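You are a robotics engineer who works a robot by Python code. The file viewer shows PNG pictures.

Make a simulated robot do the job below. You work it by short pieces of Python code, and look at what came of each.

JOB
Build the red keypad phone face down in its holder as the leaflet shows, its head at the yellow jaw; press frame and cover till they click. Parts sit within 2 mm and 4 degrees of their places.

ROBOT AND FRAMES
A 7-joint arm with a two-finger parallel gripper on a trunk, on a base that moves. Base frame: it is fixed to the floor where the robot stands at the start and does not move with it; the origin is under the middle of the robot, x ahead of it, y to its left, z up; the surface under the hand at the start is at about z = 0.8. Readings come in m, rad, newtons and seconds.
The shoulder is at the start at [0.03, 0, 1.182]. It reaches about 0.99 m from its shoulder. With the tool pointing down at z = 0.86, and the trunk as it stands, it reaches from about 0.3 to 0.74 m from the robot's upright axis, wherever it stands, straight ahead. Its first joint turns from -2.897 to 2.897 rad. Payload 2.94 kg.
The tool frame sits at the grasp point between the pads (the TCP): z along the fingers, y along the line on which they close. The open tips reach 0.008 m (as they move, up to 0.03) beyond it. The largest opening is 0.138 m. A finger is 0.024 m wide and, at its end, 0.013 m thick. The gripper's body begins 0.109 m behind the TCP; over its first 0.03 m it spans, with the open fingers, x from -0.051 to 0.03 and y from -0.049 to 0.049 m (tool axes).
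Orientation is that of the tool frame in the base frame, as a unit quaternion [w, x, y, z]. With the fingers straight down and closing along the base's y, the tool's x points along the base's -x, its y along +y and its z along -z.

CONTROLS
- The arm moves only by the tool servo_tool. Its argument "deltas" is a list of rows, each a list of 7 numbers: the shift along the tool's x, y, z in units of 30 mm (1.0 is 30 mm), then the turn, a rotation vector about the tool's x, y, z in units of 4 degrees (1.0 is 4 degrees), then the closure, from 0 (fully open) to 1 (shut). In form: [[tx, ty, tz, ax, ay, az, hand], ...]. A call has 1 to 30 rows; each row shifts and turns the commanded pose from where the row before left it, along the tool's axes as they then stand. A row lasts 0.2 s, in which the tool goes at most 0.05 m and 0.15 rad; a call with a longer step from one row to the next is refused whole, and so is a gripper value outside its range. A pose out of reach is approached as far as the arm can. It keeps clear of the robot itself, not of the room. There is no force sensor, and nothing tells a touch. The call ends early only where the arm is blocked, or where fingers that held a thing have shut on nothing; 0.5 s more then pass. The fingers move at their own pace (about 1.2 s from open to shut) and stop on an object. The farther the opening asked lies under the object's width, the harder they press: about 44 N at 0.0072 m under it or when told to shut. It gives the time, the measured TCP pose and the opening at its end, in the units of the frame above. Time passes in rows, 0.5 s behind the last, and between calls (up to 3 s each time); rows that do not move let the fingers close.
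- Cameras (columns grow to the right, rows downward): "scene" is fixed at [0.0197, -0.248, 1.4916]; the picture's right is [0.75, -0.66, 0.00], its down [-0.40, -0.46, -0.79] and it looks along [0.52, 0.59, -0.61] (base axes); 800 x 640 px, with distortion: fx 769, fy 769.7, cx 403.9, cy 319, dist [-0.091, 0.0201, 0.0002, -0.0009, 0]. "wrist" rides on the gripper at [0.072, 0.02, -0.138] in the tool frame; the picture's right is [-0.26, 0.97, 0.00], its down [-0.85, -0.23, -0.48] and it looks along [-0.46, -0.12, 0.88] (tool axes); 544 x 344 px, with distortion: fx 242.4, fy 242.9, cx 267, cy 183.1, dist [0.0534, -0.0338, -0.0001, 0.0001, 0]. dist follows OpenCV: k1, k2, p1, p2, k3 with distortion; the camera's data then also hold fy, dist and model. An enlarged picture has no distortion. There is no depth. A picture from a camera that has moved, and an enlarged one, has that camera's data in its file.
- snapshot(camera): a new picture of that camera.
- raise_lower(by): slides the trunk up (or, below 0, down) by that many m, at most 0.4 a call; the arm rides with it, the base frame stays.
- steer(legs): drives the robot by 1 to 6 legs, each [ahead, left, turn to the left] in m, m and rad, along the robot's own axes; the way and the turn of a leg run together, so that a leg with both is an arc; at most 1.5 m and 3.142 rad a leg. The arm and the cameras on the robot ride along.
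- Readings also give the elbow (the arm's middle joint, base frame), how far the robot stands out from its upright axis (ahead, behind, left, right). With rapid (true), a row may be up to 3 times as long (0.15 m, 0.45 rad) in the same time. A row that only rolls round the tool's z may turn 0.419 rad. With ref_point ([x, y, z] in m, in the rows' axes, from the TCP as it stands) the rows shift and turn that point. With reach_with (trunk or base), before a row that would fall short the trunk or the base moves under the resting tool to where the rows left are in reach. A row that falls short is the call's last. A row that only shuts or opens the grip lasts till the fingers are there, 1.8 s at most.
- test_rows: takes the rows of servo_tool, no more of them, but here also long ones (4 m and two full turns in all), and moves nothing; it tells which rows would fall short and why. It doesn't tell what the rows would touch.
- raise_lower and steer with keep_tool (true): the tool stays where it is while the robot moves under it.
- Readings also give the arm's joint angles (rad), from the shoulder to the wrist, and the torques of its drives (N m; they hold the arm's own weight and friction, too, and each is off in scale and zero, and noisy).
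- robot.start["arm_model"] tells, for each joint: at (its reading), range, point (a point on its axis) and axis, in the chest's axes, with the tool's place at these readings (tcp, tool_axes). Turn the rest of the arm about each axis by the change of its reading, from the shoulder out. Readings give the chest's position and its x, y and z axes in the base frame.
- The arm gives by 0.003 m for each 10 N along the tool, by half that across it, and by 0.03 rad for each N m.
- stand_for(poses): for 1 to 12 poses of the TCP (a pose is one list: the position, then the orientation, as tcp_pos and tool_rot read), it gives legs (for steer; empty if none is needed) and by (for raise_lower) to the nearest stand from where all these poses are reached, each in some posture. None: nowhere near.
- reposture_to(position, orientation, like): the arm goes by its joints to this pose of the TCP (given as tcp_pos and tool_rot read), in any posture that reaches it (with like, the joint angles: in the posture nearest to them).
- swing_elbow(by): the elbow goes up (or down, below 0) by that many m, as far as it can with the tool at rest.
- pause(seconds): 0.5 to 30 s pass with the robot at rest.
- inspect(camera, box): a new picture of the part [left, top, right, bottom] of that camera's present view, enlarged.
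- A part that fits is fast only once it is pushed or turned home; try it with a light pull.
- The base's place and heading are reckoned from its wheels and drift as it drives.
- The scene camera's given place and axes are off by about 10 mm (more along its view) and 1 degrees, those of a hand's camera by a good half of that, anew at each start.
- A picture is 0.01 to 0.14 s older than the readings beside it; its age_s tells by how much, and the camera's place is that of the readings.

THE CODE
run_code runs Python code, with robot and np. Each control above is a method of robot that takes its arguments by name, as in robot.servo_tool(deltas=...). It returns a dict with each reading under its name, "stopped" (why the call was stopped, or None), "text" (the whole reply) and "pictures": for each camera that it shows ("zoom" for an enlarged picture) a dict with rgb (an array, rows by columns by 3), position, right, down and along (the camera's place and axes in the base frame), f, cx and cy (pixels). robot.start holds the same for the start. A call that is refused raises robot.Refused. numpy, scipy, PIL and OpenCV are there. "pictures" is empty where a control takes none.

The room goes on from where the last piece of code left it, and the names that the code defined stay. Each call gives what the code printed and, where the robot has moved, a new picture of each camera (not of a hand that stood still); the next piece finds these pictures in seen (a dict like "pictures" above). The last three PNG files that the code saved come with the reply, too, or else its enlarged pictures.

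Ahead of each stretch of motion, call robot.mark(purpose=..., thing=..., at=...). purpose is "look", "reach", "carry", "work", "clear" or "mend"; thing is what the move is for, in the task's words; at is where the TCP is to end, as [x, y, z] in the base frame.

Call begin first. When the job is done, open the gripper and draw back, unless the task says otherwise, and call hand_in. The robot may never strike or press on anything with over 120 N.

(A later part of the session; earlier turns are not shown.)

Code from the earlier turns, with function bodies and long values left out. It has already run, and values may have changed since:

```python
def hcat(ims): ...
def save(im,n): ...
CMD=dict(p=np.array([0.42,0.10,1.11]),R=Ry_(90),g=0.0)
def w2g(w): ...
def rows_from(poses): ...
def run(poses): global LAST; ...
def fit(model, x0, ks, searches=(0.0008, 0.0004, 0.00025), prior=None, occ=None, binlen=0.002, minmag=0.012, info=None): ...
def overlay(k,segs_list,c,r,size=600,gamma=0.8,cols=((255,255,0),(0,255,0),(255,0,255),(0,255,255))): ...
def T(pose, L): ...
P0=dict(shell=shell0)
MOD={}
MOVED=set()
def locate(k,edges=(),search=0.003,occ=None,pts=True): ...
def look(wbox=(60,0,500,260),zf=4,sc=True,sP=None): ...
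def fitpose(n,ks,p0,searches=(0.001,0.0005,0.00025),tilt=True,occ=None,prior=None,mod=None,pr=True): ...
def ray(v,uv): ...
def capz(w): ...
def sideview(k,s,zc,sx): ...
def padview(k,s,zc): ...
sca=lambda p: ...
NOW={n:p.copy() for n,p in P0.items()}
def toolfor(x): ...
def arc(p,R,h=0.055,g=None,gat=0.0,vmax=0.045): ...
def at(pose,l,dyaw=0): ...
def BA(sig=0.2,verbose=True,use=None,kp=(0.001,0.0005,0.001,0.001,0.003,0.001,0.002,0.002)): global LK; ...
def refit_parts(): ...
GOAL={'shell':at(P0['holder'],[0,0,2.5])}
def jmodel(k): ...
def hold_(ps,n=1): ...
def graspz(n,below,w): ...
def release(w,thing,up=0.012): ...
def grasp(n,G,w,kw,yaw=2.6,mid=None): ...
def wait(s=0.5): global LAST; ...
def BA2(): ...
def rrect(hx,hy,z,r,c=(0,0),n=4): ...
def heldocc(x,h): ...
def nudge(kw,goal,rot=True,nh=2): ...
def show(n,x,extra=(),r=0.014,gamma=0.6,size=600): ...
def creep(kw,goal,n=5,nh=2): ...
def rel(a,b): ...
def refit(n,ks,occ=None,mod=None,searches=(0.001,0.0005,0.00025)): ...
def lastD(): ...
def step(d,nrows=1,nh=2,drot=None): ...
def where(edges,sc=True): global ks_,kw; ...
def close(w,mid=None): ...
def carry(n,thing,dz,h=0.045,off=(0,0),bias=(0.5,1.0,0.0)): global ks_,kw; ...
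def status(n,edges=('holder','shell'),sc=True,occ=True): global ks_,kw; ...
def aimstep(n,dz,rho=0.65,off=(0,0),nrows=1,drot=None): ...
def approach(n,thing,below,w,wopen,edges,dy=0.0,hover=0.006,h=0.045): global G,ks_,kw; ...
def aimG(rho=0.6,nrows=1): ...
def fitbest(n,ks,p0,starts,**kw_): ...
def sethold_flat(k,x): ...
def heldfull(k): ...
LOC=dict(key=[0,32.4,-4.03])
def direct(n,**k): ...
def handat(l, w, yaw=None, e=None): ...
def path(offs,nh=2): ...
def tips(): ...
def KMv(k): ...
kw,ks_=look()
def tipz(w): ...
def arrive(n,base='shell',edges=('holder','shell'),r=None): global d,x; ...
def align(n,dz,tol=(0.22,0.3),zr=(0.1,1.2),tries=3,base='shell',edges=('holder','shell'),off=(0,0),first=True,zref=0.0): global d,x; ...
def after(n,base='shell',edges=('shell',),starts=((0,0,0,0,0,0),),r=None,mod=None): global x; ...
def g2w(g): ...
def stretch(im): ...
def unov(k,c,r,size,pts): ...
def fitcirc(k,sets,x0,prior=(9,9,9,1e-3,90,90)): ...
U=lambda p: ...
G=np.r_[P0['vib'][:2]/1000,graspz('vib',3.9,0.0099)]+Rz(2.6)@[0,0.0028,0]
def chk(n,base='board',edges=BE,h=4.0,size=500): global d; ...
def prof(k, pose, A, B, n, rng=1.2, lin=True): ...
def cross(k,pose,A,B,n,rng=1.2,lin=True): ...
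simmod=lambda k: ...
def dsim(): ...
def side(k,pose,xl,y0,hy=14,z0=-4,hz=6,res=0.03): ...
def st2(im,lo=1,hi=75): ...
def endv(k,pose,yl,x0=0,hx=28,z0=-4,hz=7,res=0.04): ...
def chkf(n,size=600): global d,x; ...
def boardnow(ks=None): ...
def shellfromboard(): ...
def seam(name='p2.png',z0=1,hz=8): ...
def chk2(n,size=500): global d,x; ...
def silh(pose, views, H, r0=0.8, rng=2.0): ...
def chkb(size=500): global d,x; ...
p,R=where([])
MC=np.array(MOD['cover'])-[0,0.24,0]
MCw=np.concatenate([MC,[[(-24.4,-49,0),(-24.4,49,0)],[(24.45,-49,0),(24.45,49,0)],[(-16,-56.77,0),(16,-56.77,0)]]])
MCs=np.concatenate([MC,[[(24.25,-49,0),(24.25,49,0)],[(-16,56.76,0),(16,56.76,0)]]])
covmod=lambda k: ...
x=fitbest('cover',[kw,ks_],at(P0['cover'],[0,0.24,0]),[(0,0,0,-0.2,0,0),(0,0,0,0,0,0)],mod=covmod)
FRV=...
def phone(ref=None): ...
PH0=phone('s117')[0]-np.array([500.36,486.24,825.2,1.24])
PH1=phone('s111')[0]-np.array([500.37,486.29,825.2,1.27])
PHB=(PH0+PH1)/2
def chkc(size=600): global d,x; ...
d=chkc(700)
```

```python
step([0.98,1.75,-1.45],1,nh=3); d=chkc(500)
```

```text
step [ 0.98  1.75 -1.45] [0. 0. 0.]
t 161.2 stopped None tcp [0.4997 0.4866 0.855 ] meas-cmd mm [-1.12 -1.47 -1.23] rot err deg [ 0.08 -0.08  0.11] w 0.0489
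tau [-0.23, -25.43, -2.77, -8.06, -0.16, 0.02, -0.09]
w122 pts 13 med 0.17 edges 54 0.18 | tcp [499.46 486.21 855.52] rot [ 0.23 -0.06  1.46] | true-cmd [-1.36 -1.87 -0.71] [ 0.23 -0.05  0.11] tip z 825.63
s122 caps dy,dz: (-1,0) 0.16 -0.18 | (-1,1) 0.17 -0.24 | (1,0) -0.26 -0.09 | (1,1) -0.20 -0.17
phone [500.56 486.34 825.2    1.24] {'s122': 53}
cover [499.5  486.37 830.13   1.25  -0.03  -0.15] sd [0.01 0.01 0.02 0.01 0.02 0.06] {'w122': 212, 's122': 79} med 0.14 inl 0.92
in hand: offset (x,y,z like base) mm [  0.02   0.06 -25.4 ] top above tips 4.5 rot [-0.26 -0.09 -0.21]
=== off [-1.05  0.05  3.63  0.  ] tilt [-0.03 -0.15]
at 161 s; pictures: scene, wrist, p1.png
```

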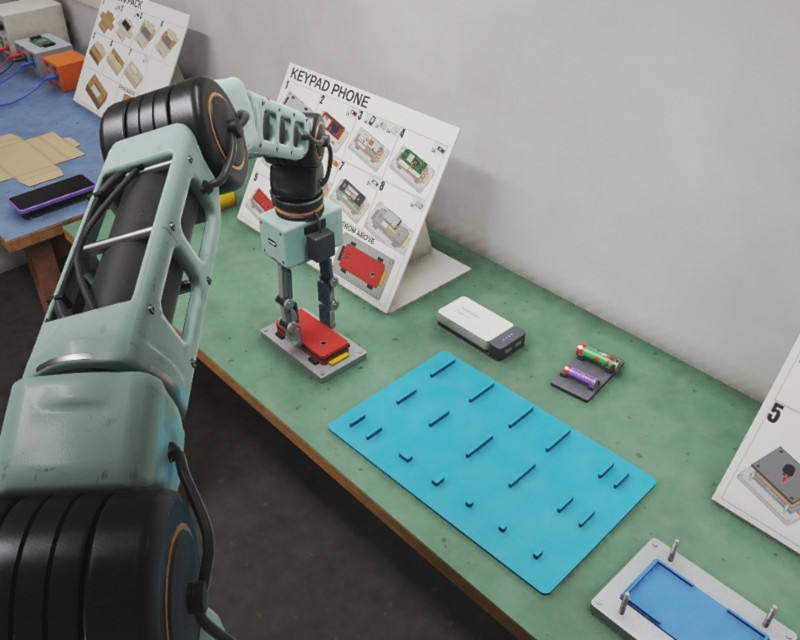

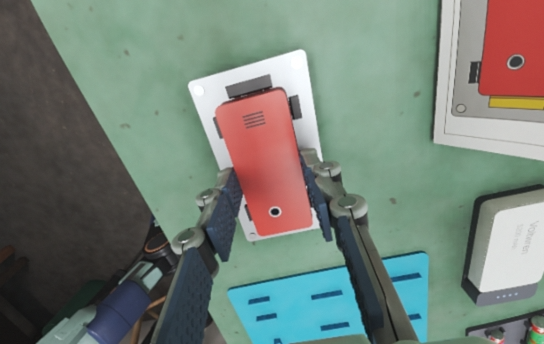

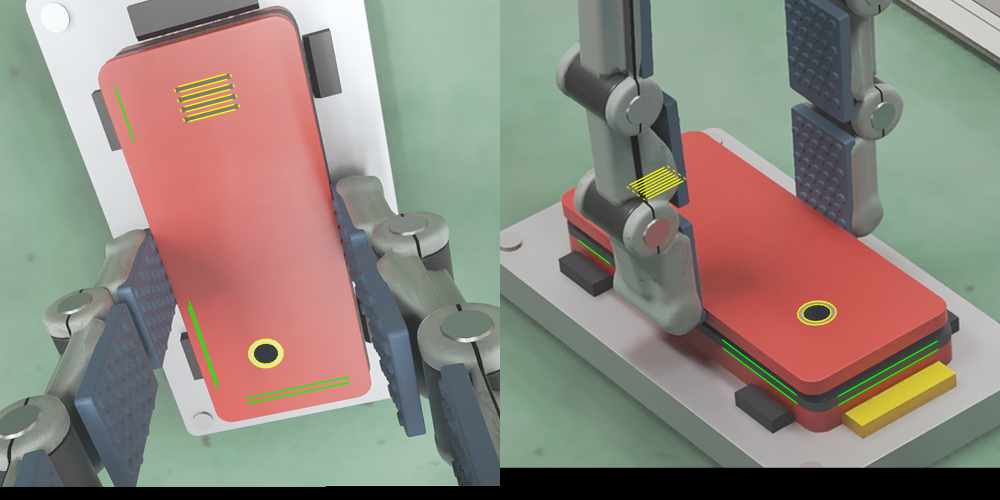

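```python
step([0.75,-0.2,-1.15],1,nh=2); d=chkc(500)
```

```text
step [ 0.75 -0.2  -1.15] [0. 0. 0.]
t 161.9 stopped None tcp [0.5017 0.4865 0.8543] meas-cmd mm [ 0.13 -1.37 -0.78] rot err deg [-0.   -0.    0.11] w 0.0489
tau [0.1, -26.02, -2.95, -7.9, -0.28, -0.36, -0.1]
w123 pts 14 med 0.23 edges 54 0.2 | tcp [501.27 486.45 854.19] rot [0.18 0.04 1.4 ] | true-cmd [-0.3  -1.42 -0.89] [0.18 0.04 0.05] tip z 824.3
s123 caps dy,dz: (-1,0) 0.14 -0.15 | (-1,1) 0.30 -0.23 | (1,0) -0.26 -0.11 | (1,1) -0.27 -0.16
phone [500.93 486.39 825.2    1.18] {'s123': 54}
cover [501.26 486.58 828.77   1.2   -0.08  -0.02] sd [0.01 0.01 0.02 0.01 0.02 0.05] {'w123': 212, 's123': 79} med 0.1 inl 0.99
in hand: offset (x,y,z like base) mm [  0.01   0.05 -25.43] top above tips 4.47 rot [-0.26 -0.06 -0.2 ]
=== off [0.33 0.18 2.27 0.02] tilt [-0.08 -0.02]
at 162 s; pictures: scene, wrist, p1.png
```

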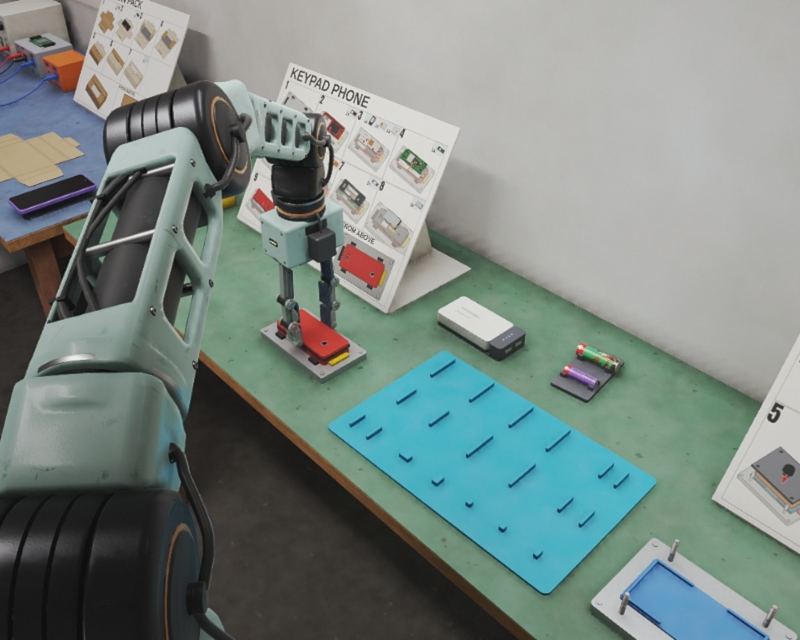

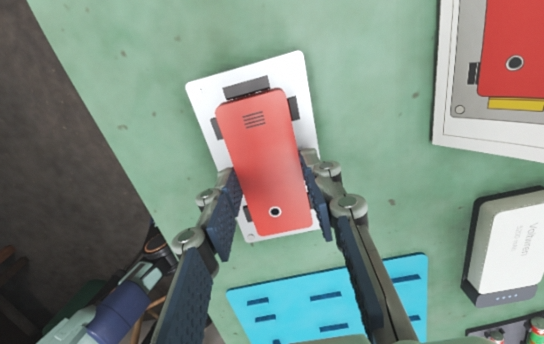

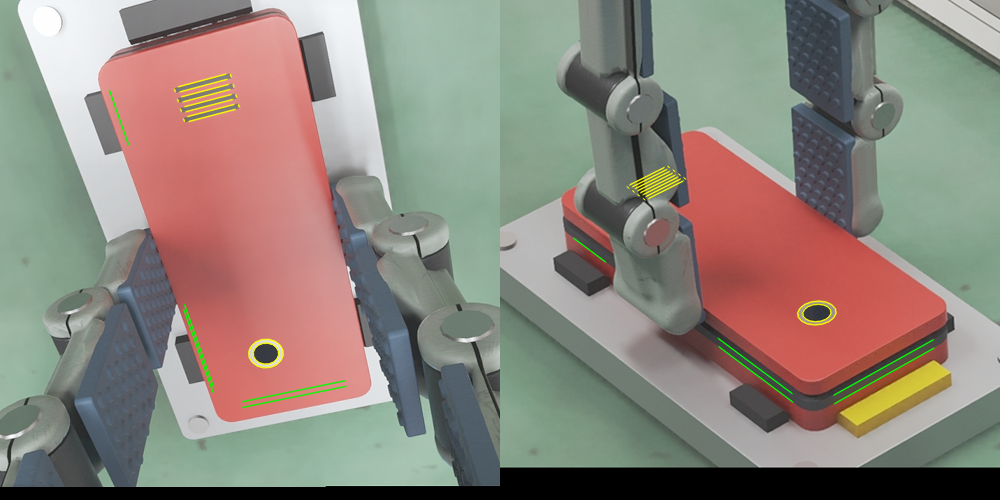

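```python
robot.mark(purpose='work',thing='cover',at=[float(t) for t in toolfor(GOAL['cover'])[0]])
path([(-0.6,-0.1,-2.2),(-0.7,-0.2,-5.0),(-0.7,-0.3,-8.0),(-0.7,-0.3,-11.0)],nh=2); d=chkc(500); seam('p2.png',z0=2,hz=9)
```

```text
t 163.2 stopped None tcp [0.5013 0.4859 0.852 ] meas-cmd mm [ 0.43 -1.67  7.92] rot err deg [ 0.32  0.   -0.05] w 0.0489
tau [-0.19, -16.29, -1.74, -4.51, -0.14, -1.05, -0.18]
w124 pts 13 med 0.22 edges 71 0.14 | tcp [500.9  486.26 852.04] rot [ 0.33 -0.02  1.37] | true-cmd [ 0.03 -1.32  7.96] [ 0.34 -0.02  0.02] tip z 822.15
s124 caps dy,dz: (-1,0) 0.20 -0.22 | (-1,1) 0.26 -0.25 | (1,0) -0.18 -0.16 | (1,1) -0.23 -0.17
phone [500.89 486.33 825.2    1.09] {'s124': 54}
cover [500.9  486.45 826.62   1.17   0.06  -0.1 ] sd [0.01 0.01 0.02 0.01 0.02 0.05] {'w124': 212, 's124': 79} med 0.1 inl 1.0
in hand: offset (x,y,z like base) mm [  0.     0.05 -25.42] top above tips 4.47 rot [-0.28 -0.08 -0.2 ]
=== off [0.01 0.13 0.12 0.08] tilt [ 0.06 -0.1 ]
at 163 s; pictures: scene, wrist, p1.png, p2.png
```

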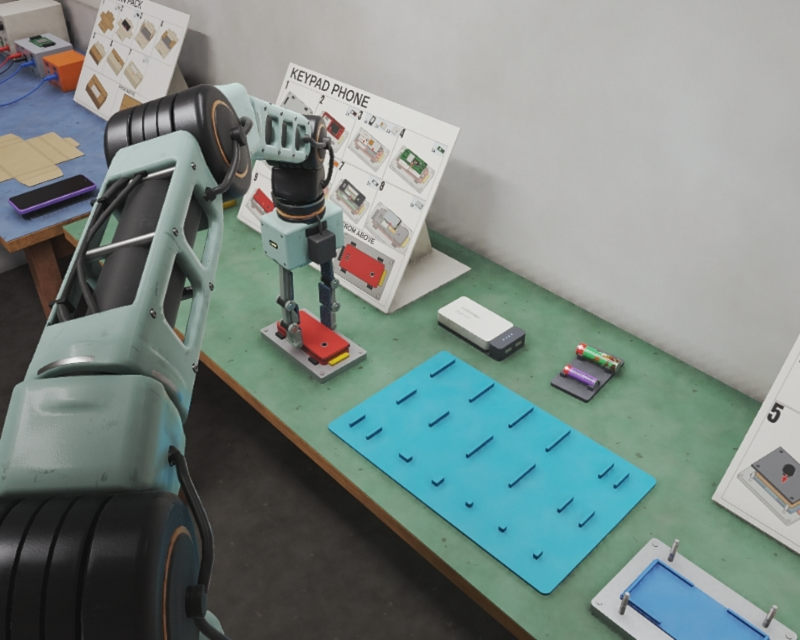

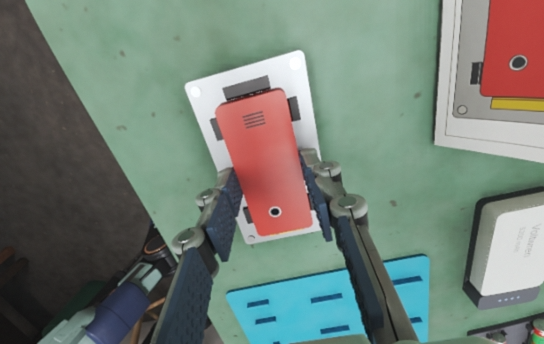

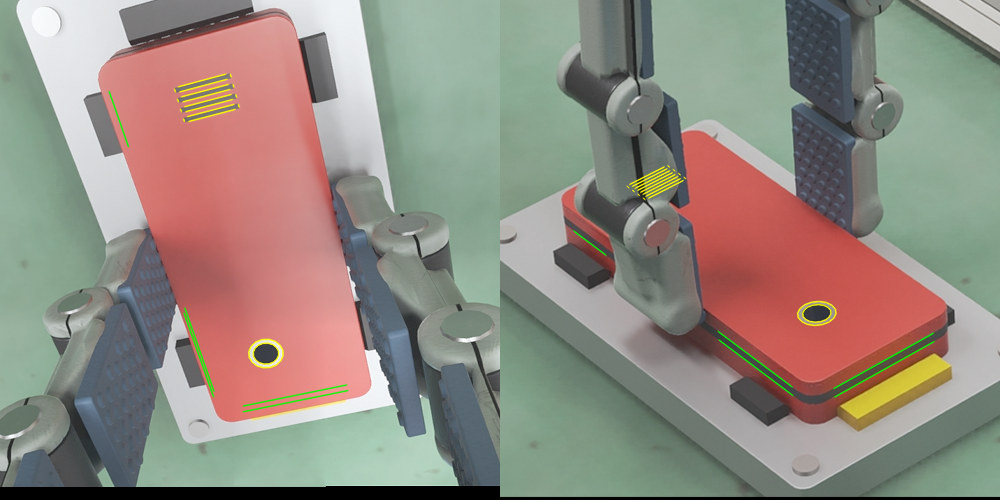

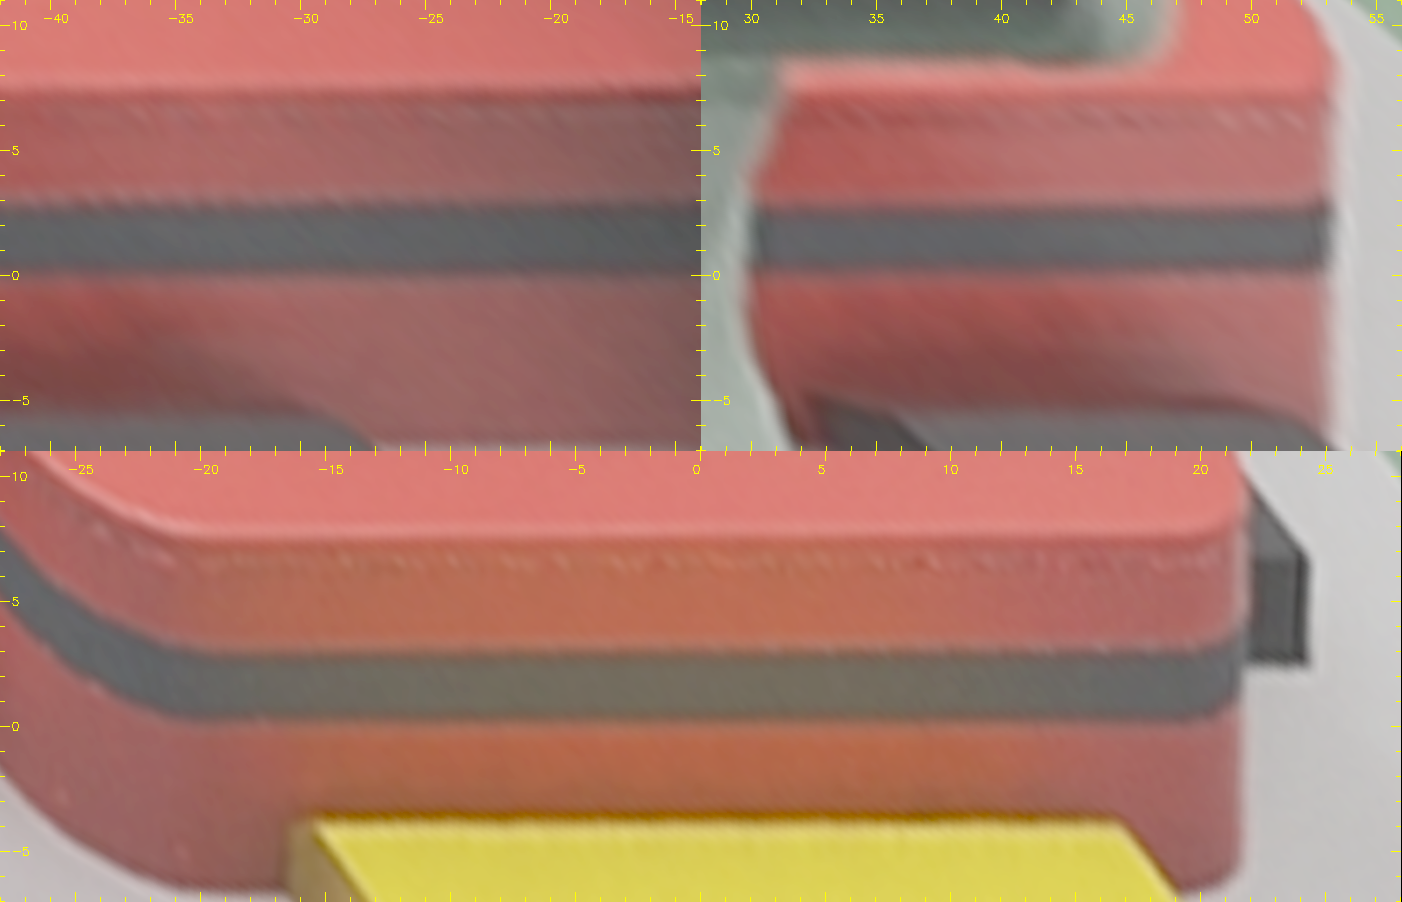

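```python
path([(-0.2,0.1,4.5),(-0.4,0.1,8.5),(-0.4,0.1,10.2)],nh=2)
where(['holder']); x=fitpose('cover',[kw,ks_],heldfull(kw),(0.0006,0.0003,0.0002),mod=covmod); print('lift',round(x[2]-826.6,2))
NOW['shell']=np.r_[T(x,[0,0,-7.6])*1000,x[3]]; seam('p1.png',z0=0,hz=11)
```

```text
t 164.3 stopped None tcp [0.5009 0.4873 0.8531] meas-cmd mm [ 0.43 -0.37 -1.18] rot err deg [0.16 0.   0.03] w 0.0489
tau [-0.51, -25.81, -2.53, -8.73, -0.02, 0.01, -0.1]
w125 pts 13 med 0.2 edges 71 0.26 | tcp [500.16 486.87 852.85] rot [ 0.17 -0.08  1.42] | true-cmd [-0.31 -0.8  -1.43] [ 0.17 -0.08  0.08] tip z 822.96
s125 caps dy,dz: (-1,0) 0.20 -0.22 | (-1,1) 0.16 -0.23 | (1,0) -0.24 -0.10 | (1,1) -0.25 -0.10
cover [500.21 486.99 827.44   1.23  -0.12  -0.14] sd [0.01 0.01 0.02 0.01 0.02 0.05] {'w125': 212, 's125': 79} med 0.1 inl 0.96
lift 0.84
at 164 s; pictures: scene, wrist, p1.png
```

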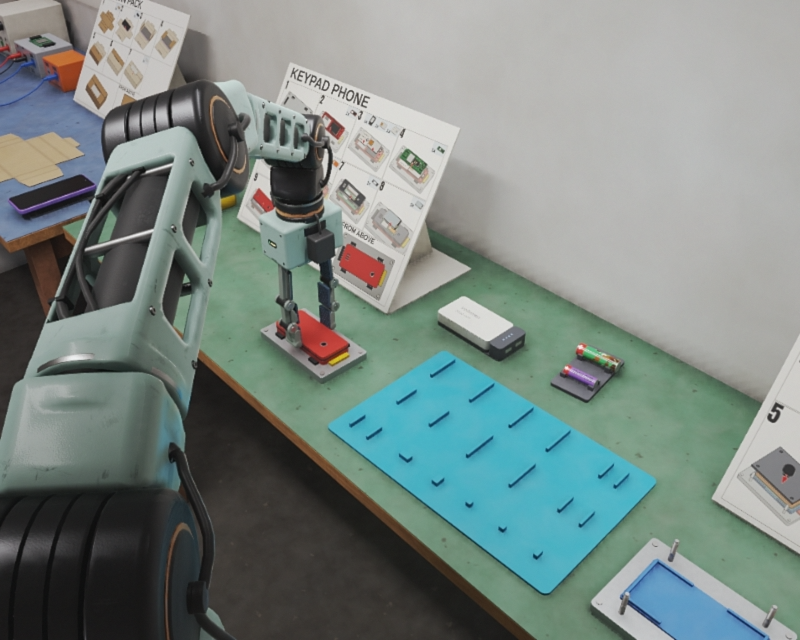

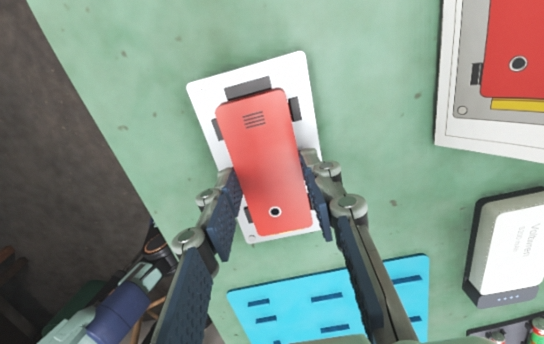

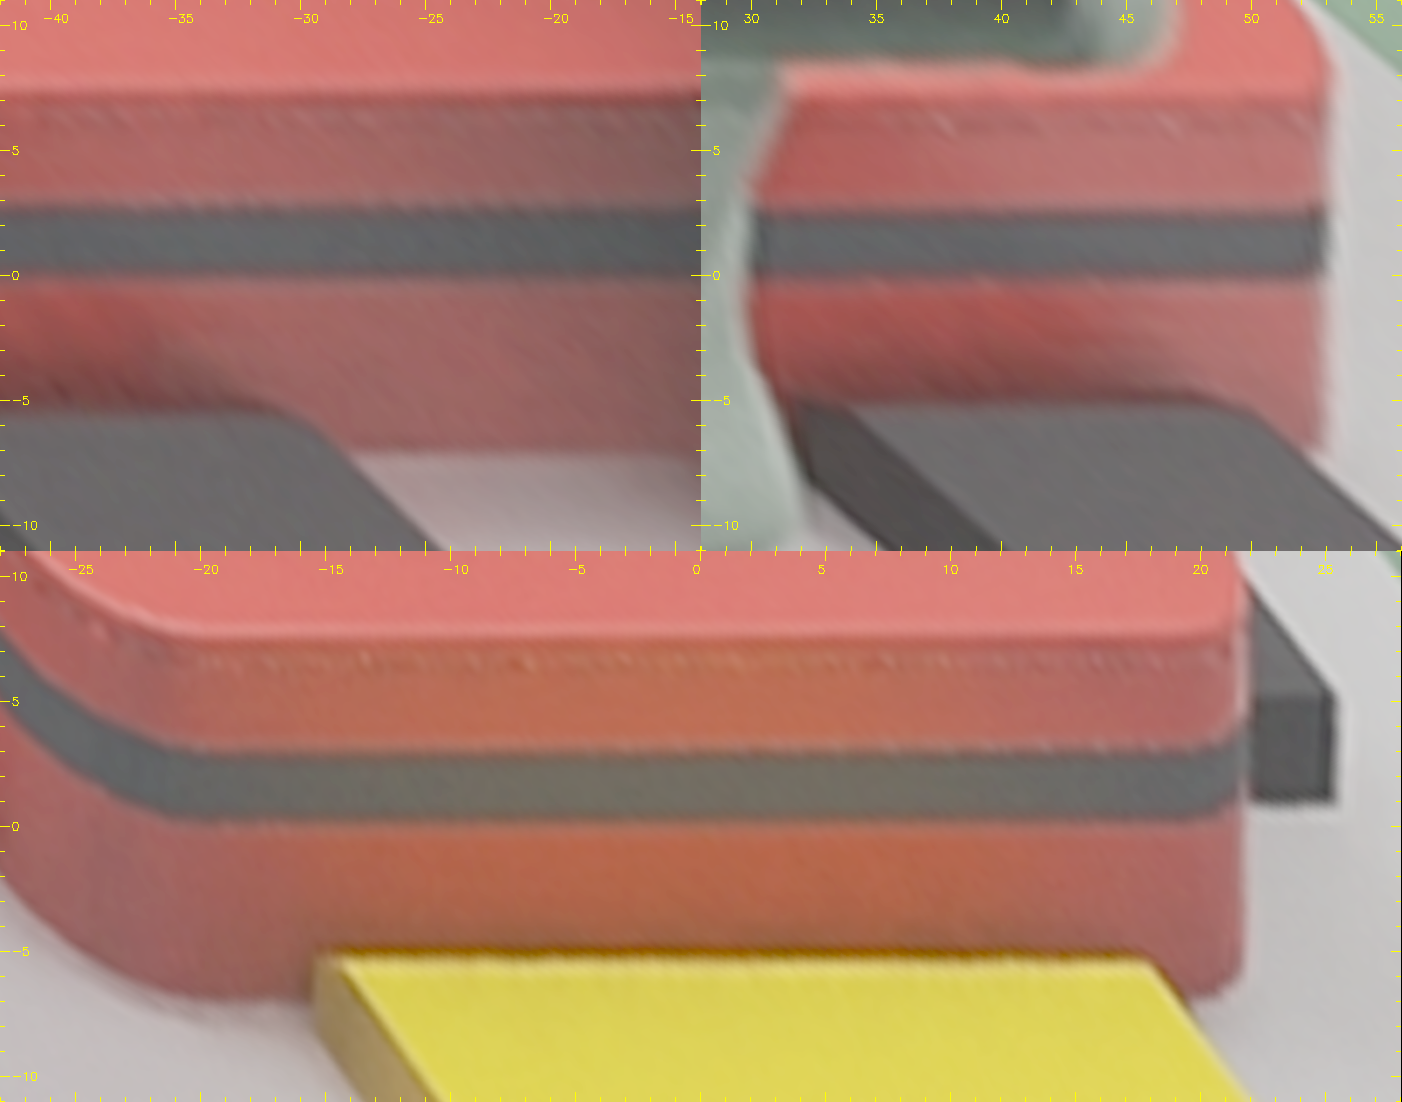

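```python
p0=CMD['p'].copy(); R0=CMD['R'].copy(); g0=CMD['g']; p1=p0+np.array([0.25,-0.35,-1.6])/1000; pe=p1+[-0.03,-0.03,0.11]
robot.mark(purpose='clear',thing='cover',at=[float(t) for t in pe])
ps=[(p1,R0,g0),(p1,R0,g0),(p1,R0,w2g(0.058)),(p1+[0,0,0.012],R0,w2g(0.064)),(p1+[-0.002,-0.002,0.038],R0,w2g(0.076)),(p1+[-0.012,-0.012,0.07],R0,w2g(0.088)),(p1+[-0.024,-0.024,0.097],R0,w2g(0.097)),(pe,R0,w2g(0.10))]
print(robot.test_rows(deltas=rows_from(ps))['text'])
r=run(ps)
kw,ks_=look(sP=np.array([0.5005,0.4866,0.825])); locate(kw,['holder'])
x=fitbest('cover',[kw,ks_],np.r_[500.4,486.7,826.6,1.2],[(0,0,0,0,0,0),(0.4,-0.4,0,0,0,0),(-0.2,0.3,0,0,0,0)],mod=covmod); print('cover in holder',rel(x,NOW['holder']),x[4:].round(2))
NOW['shell']=np.r_[T(x,[0,0,-7.6])*1000,x[3]]; seam('p2.png',z0=0,hz=11)
save(hcat([overlay(k,[],x[:3]/1000,0.085,700) for k in (kw,ks_)]),'p1.png')
```

```text
every row is in reach
t 166.6 stopped None tcp [0.4693 0.4548 0.9622] meas-cmd mm [-1.42 -2.52 -0.48] rot err deg [0.32 0.   0.11] w 0.1003
w126 pts 22 med 0.14 edges 86 0.09 | tcp [468.46 455.26 963.25] rot [ 0.41 -0.02  1.4 ] | true-cmd [-2.26 -2.06  0.57] [ 0.41 -0.02  0.05] tip z 940.42
[500.62 486.51 826.78   1.19  -0.12  -0.02] {'w126': 255, 's126': 190} 0.15 441
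[500.62 486.51 826.78   1.19  -0.12  -0.02] {'w126': 255, 's126': 190} 0.15 441
[500.62 486.51 826.78   1.19  -0.12  -0.02] {'w126': 255, 's126': 190} 0.15 441
cover in holder [ 0.08 -0.14 10.35  0.15] [-0.12 -0.02]
at 167 s; pictures: scene, wrist, p2.png, p1.png
```

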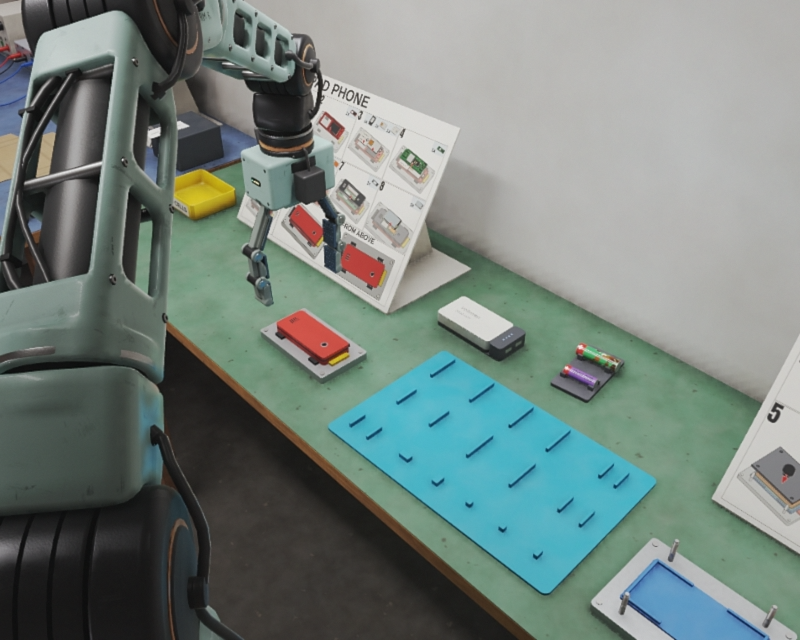

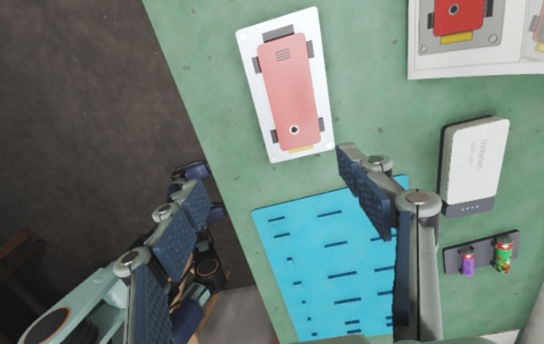

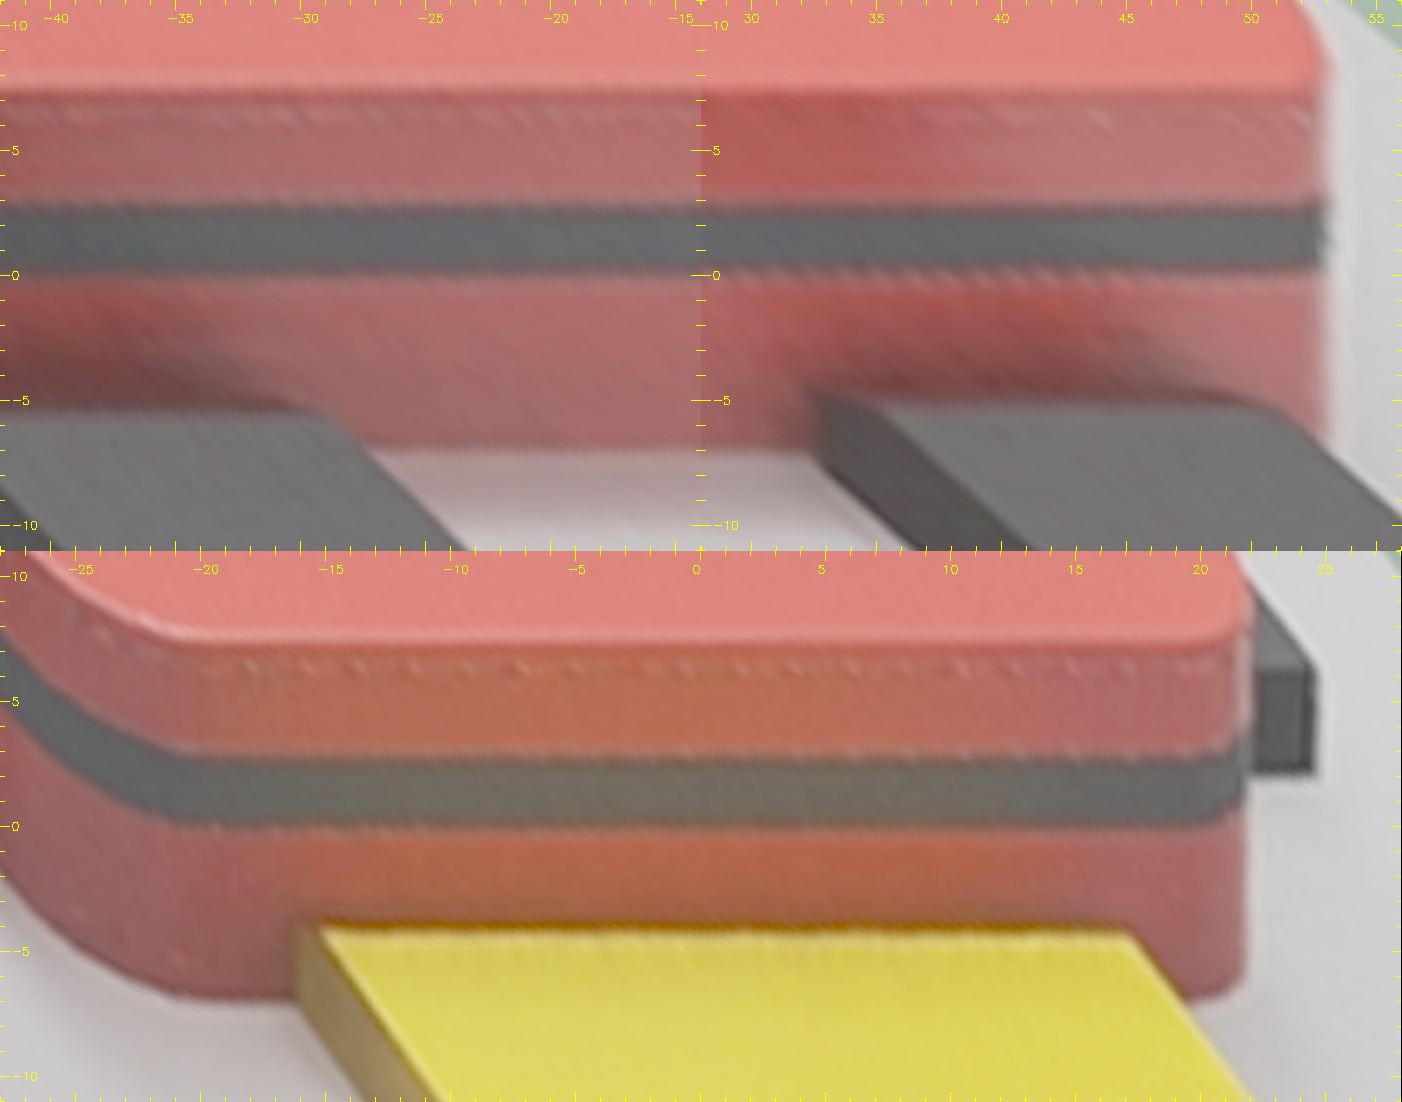

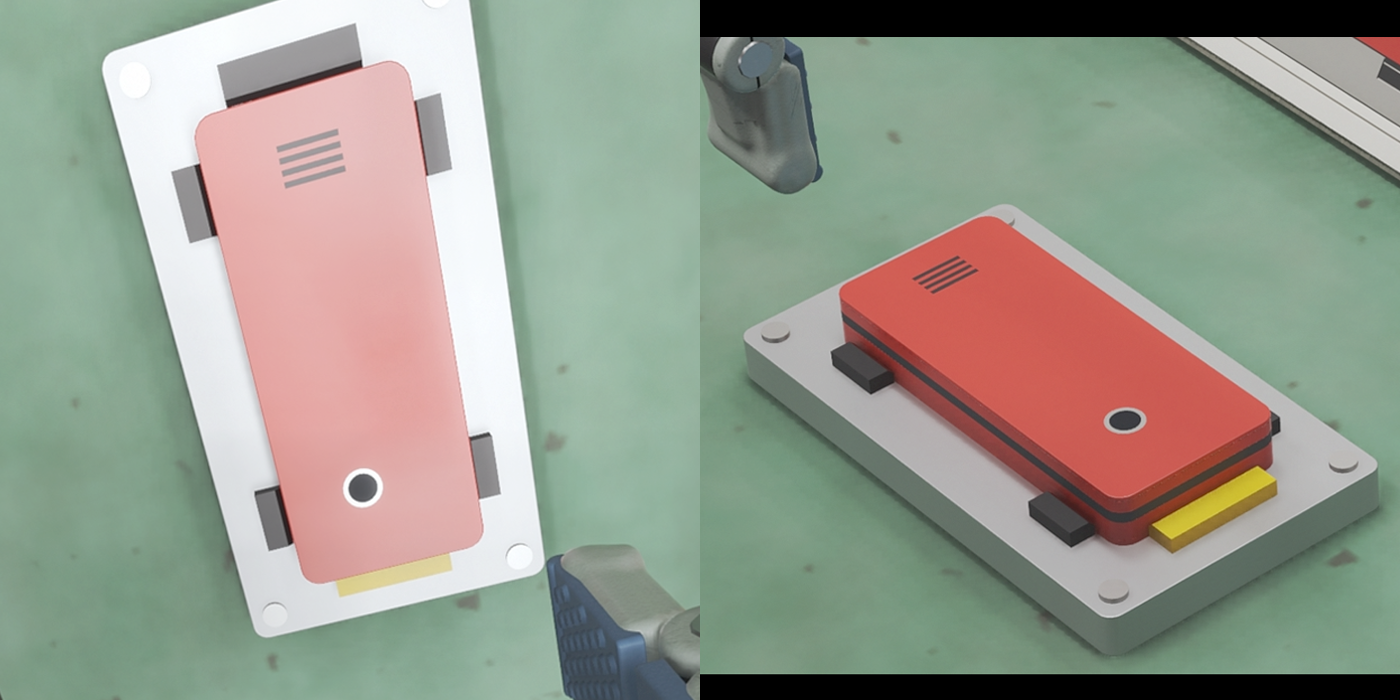

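Request:
hand_in()

```text
Handed in.
```

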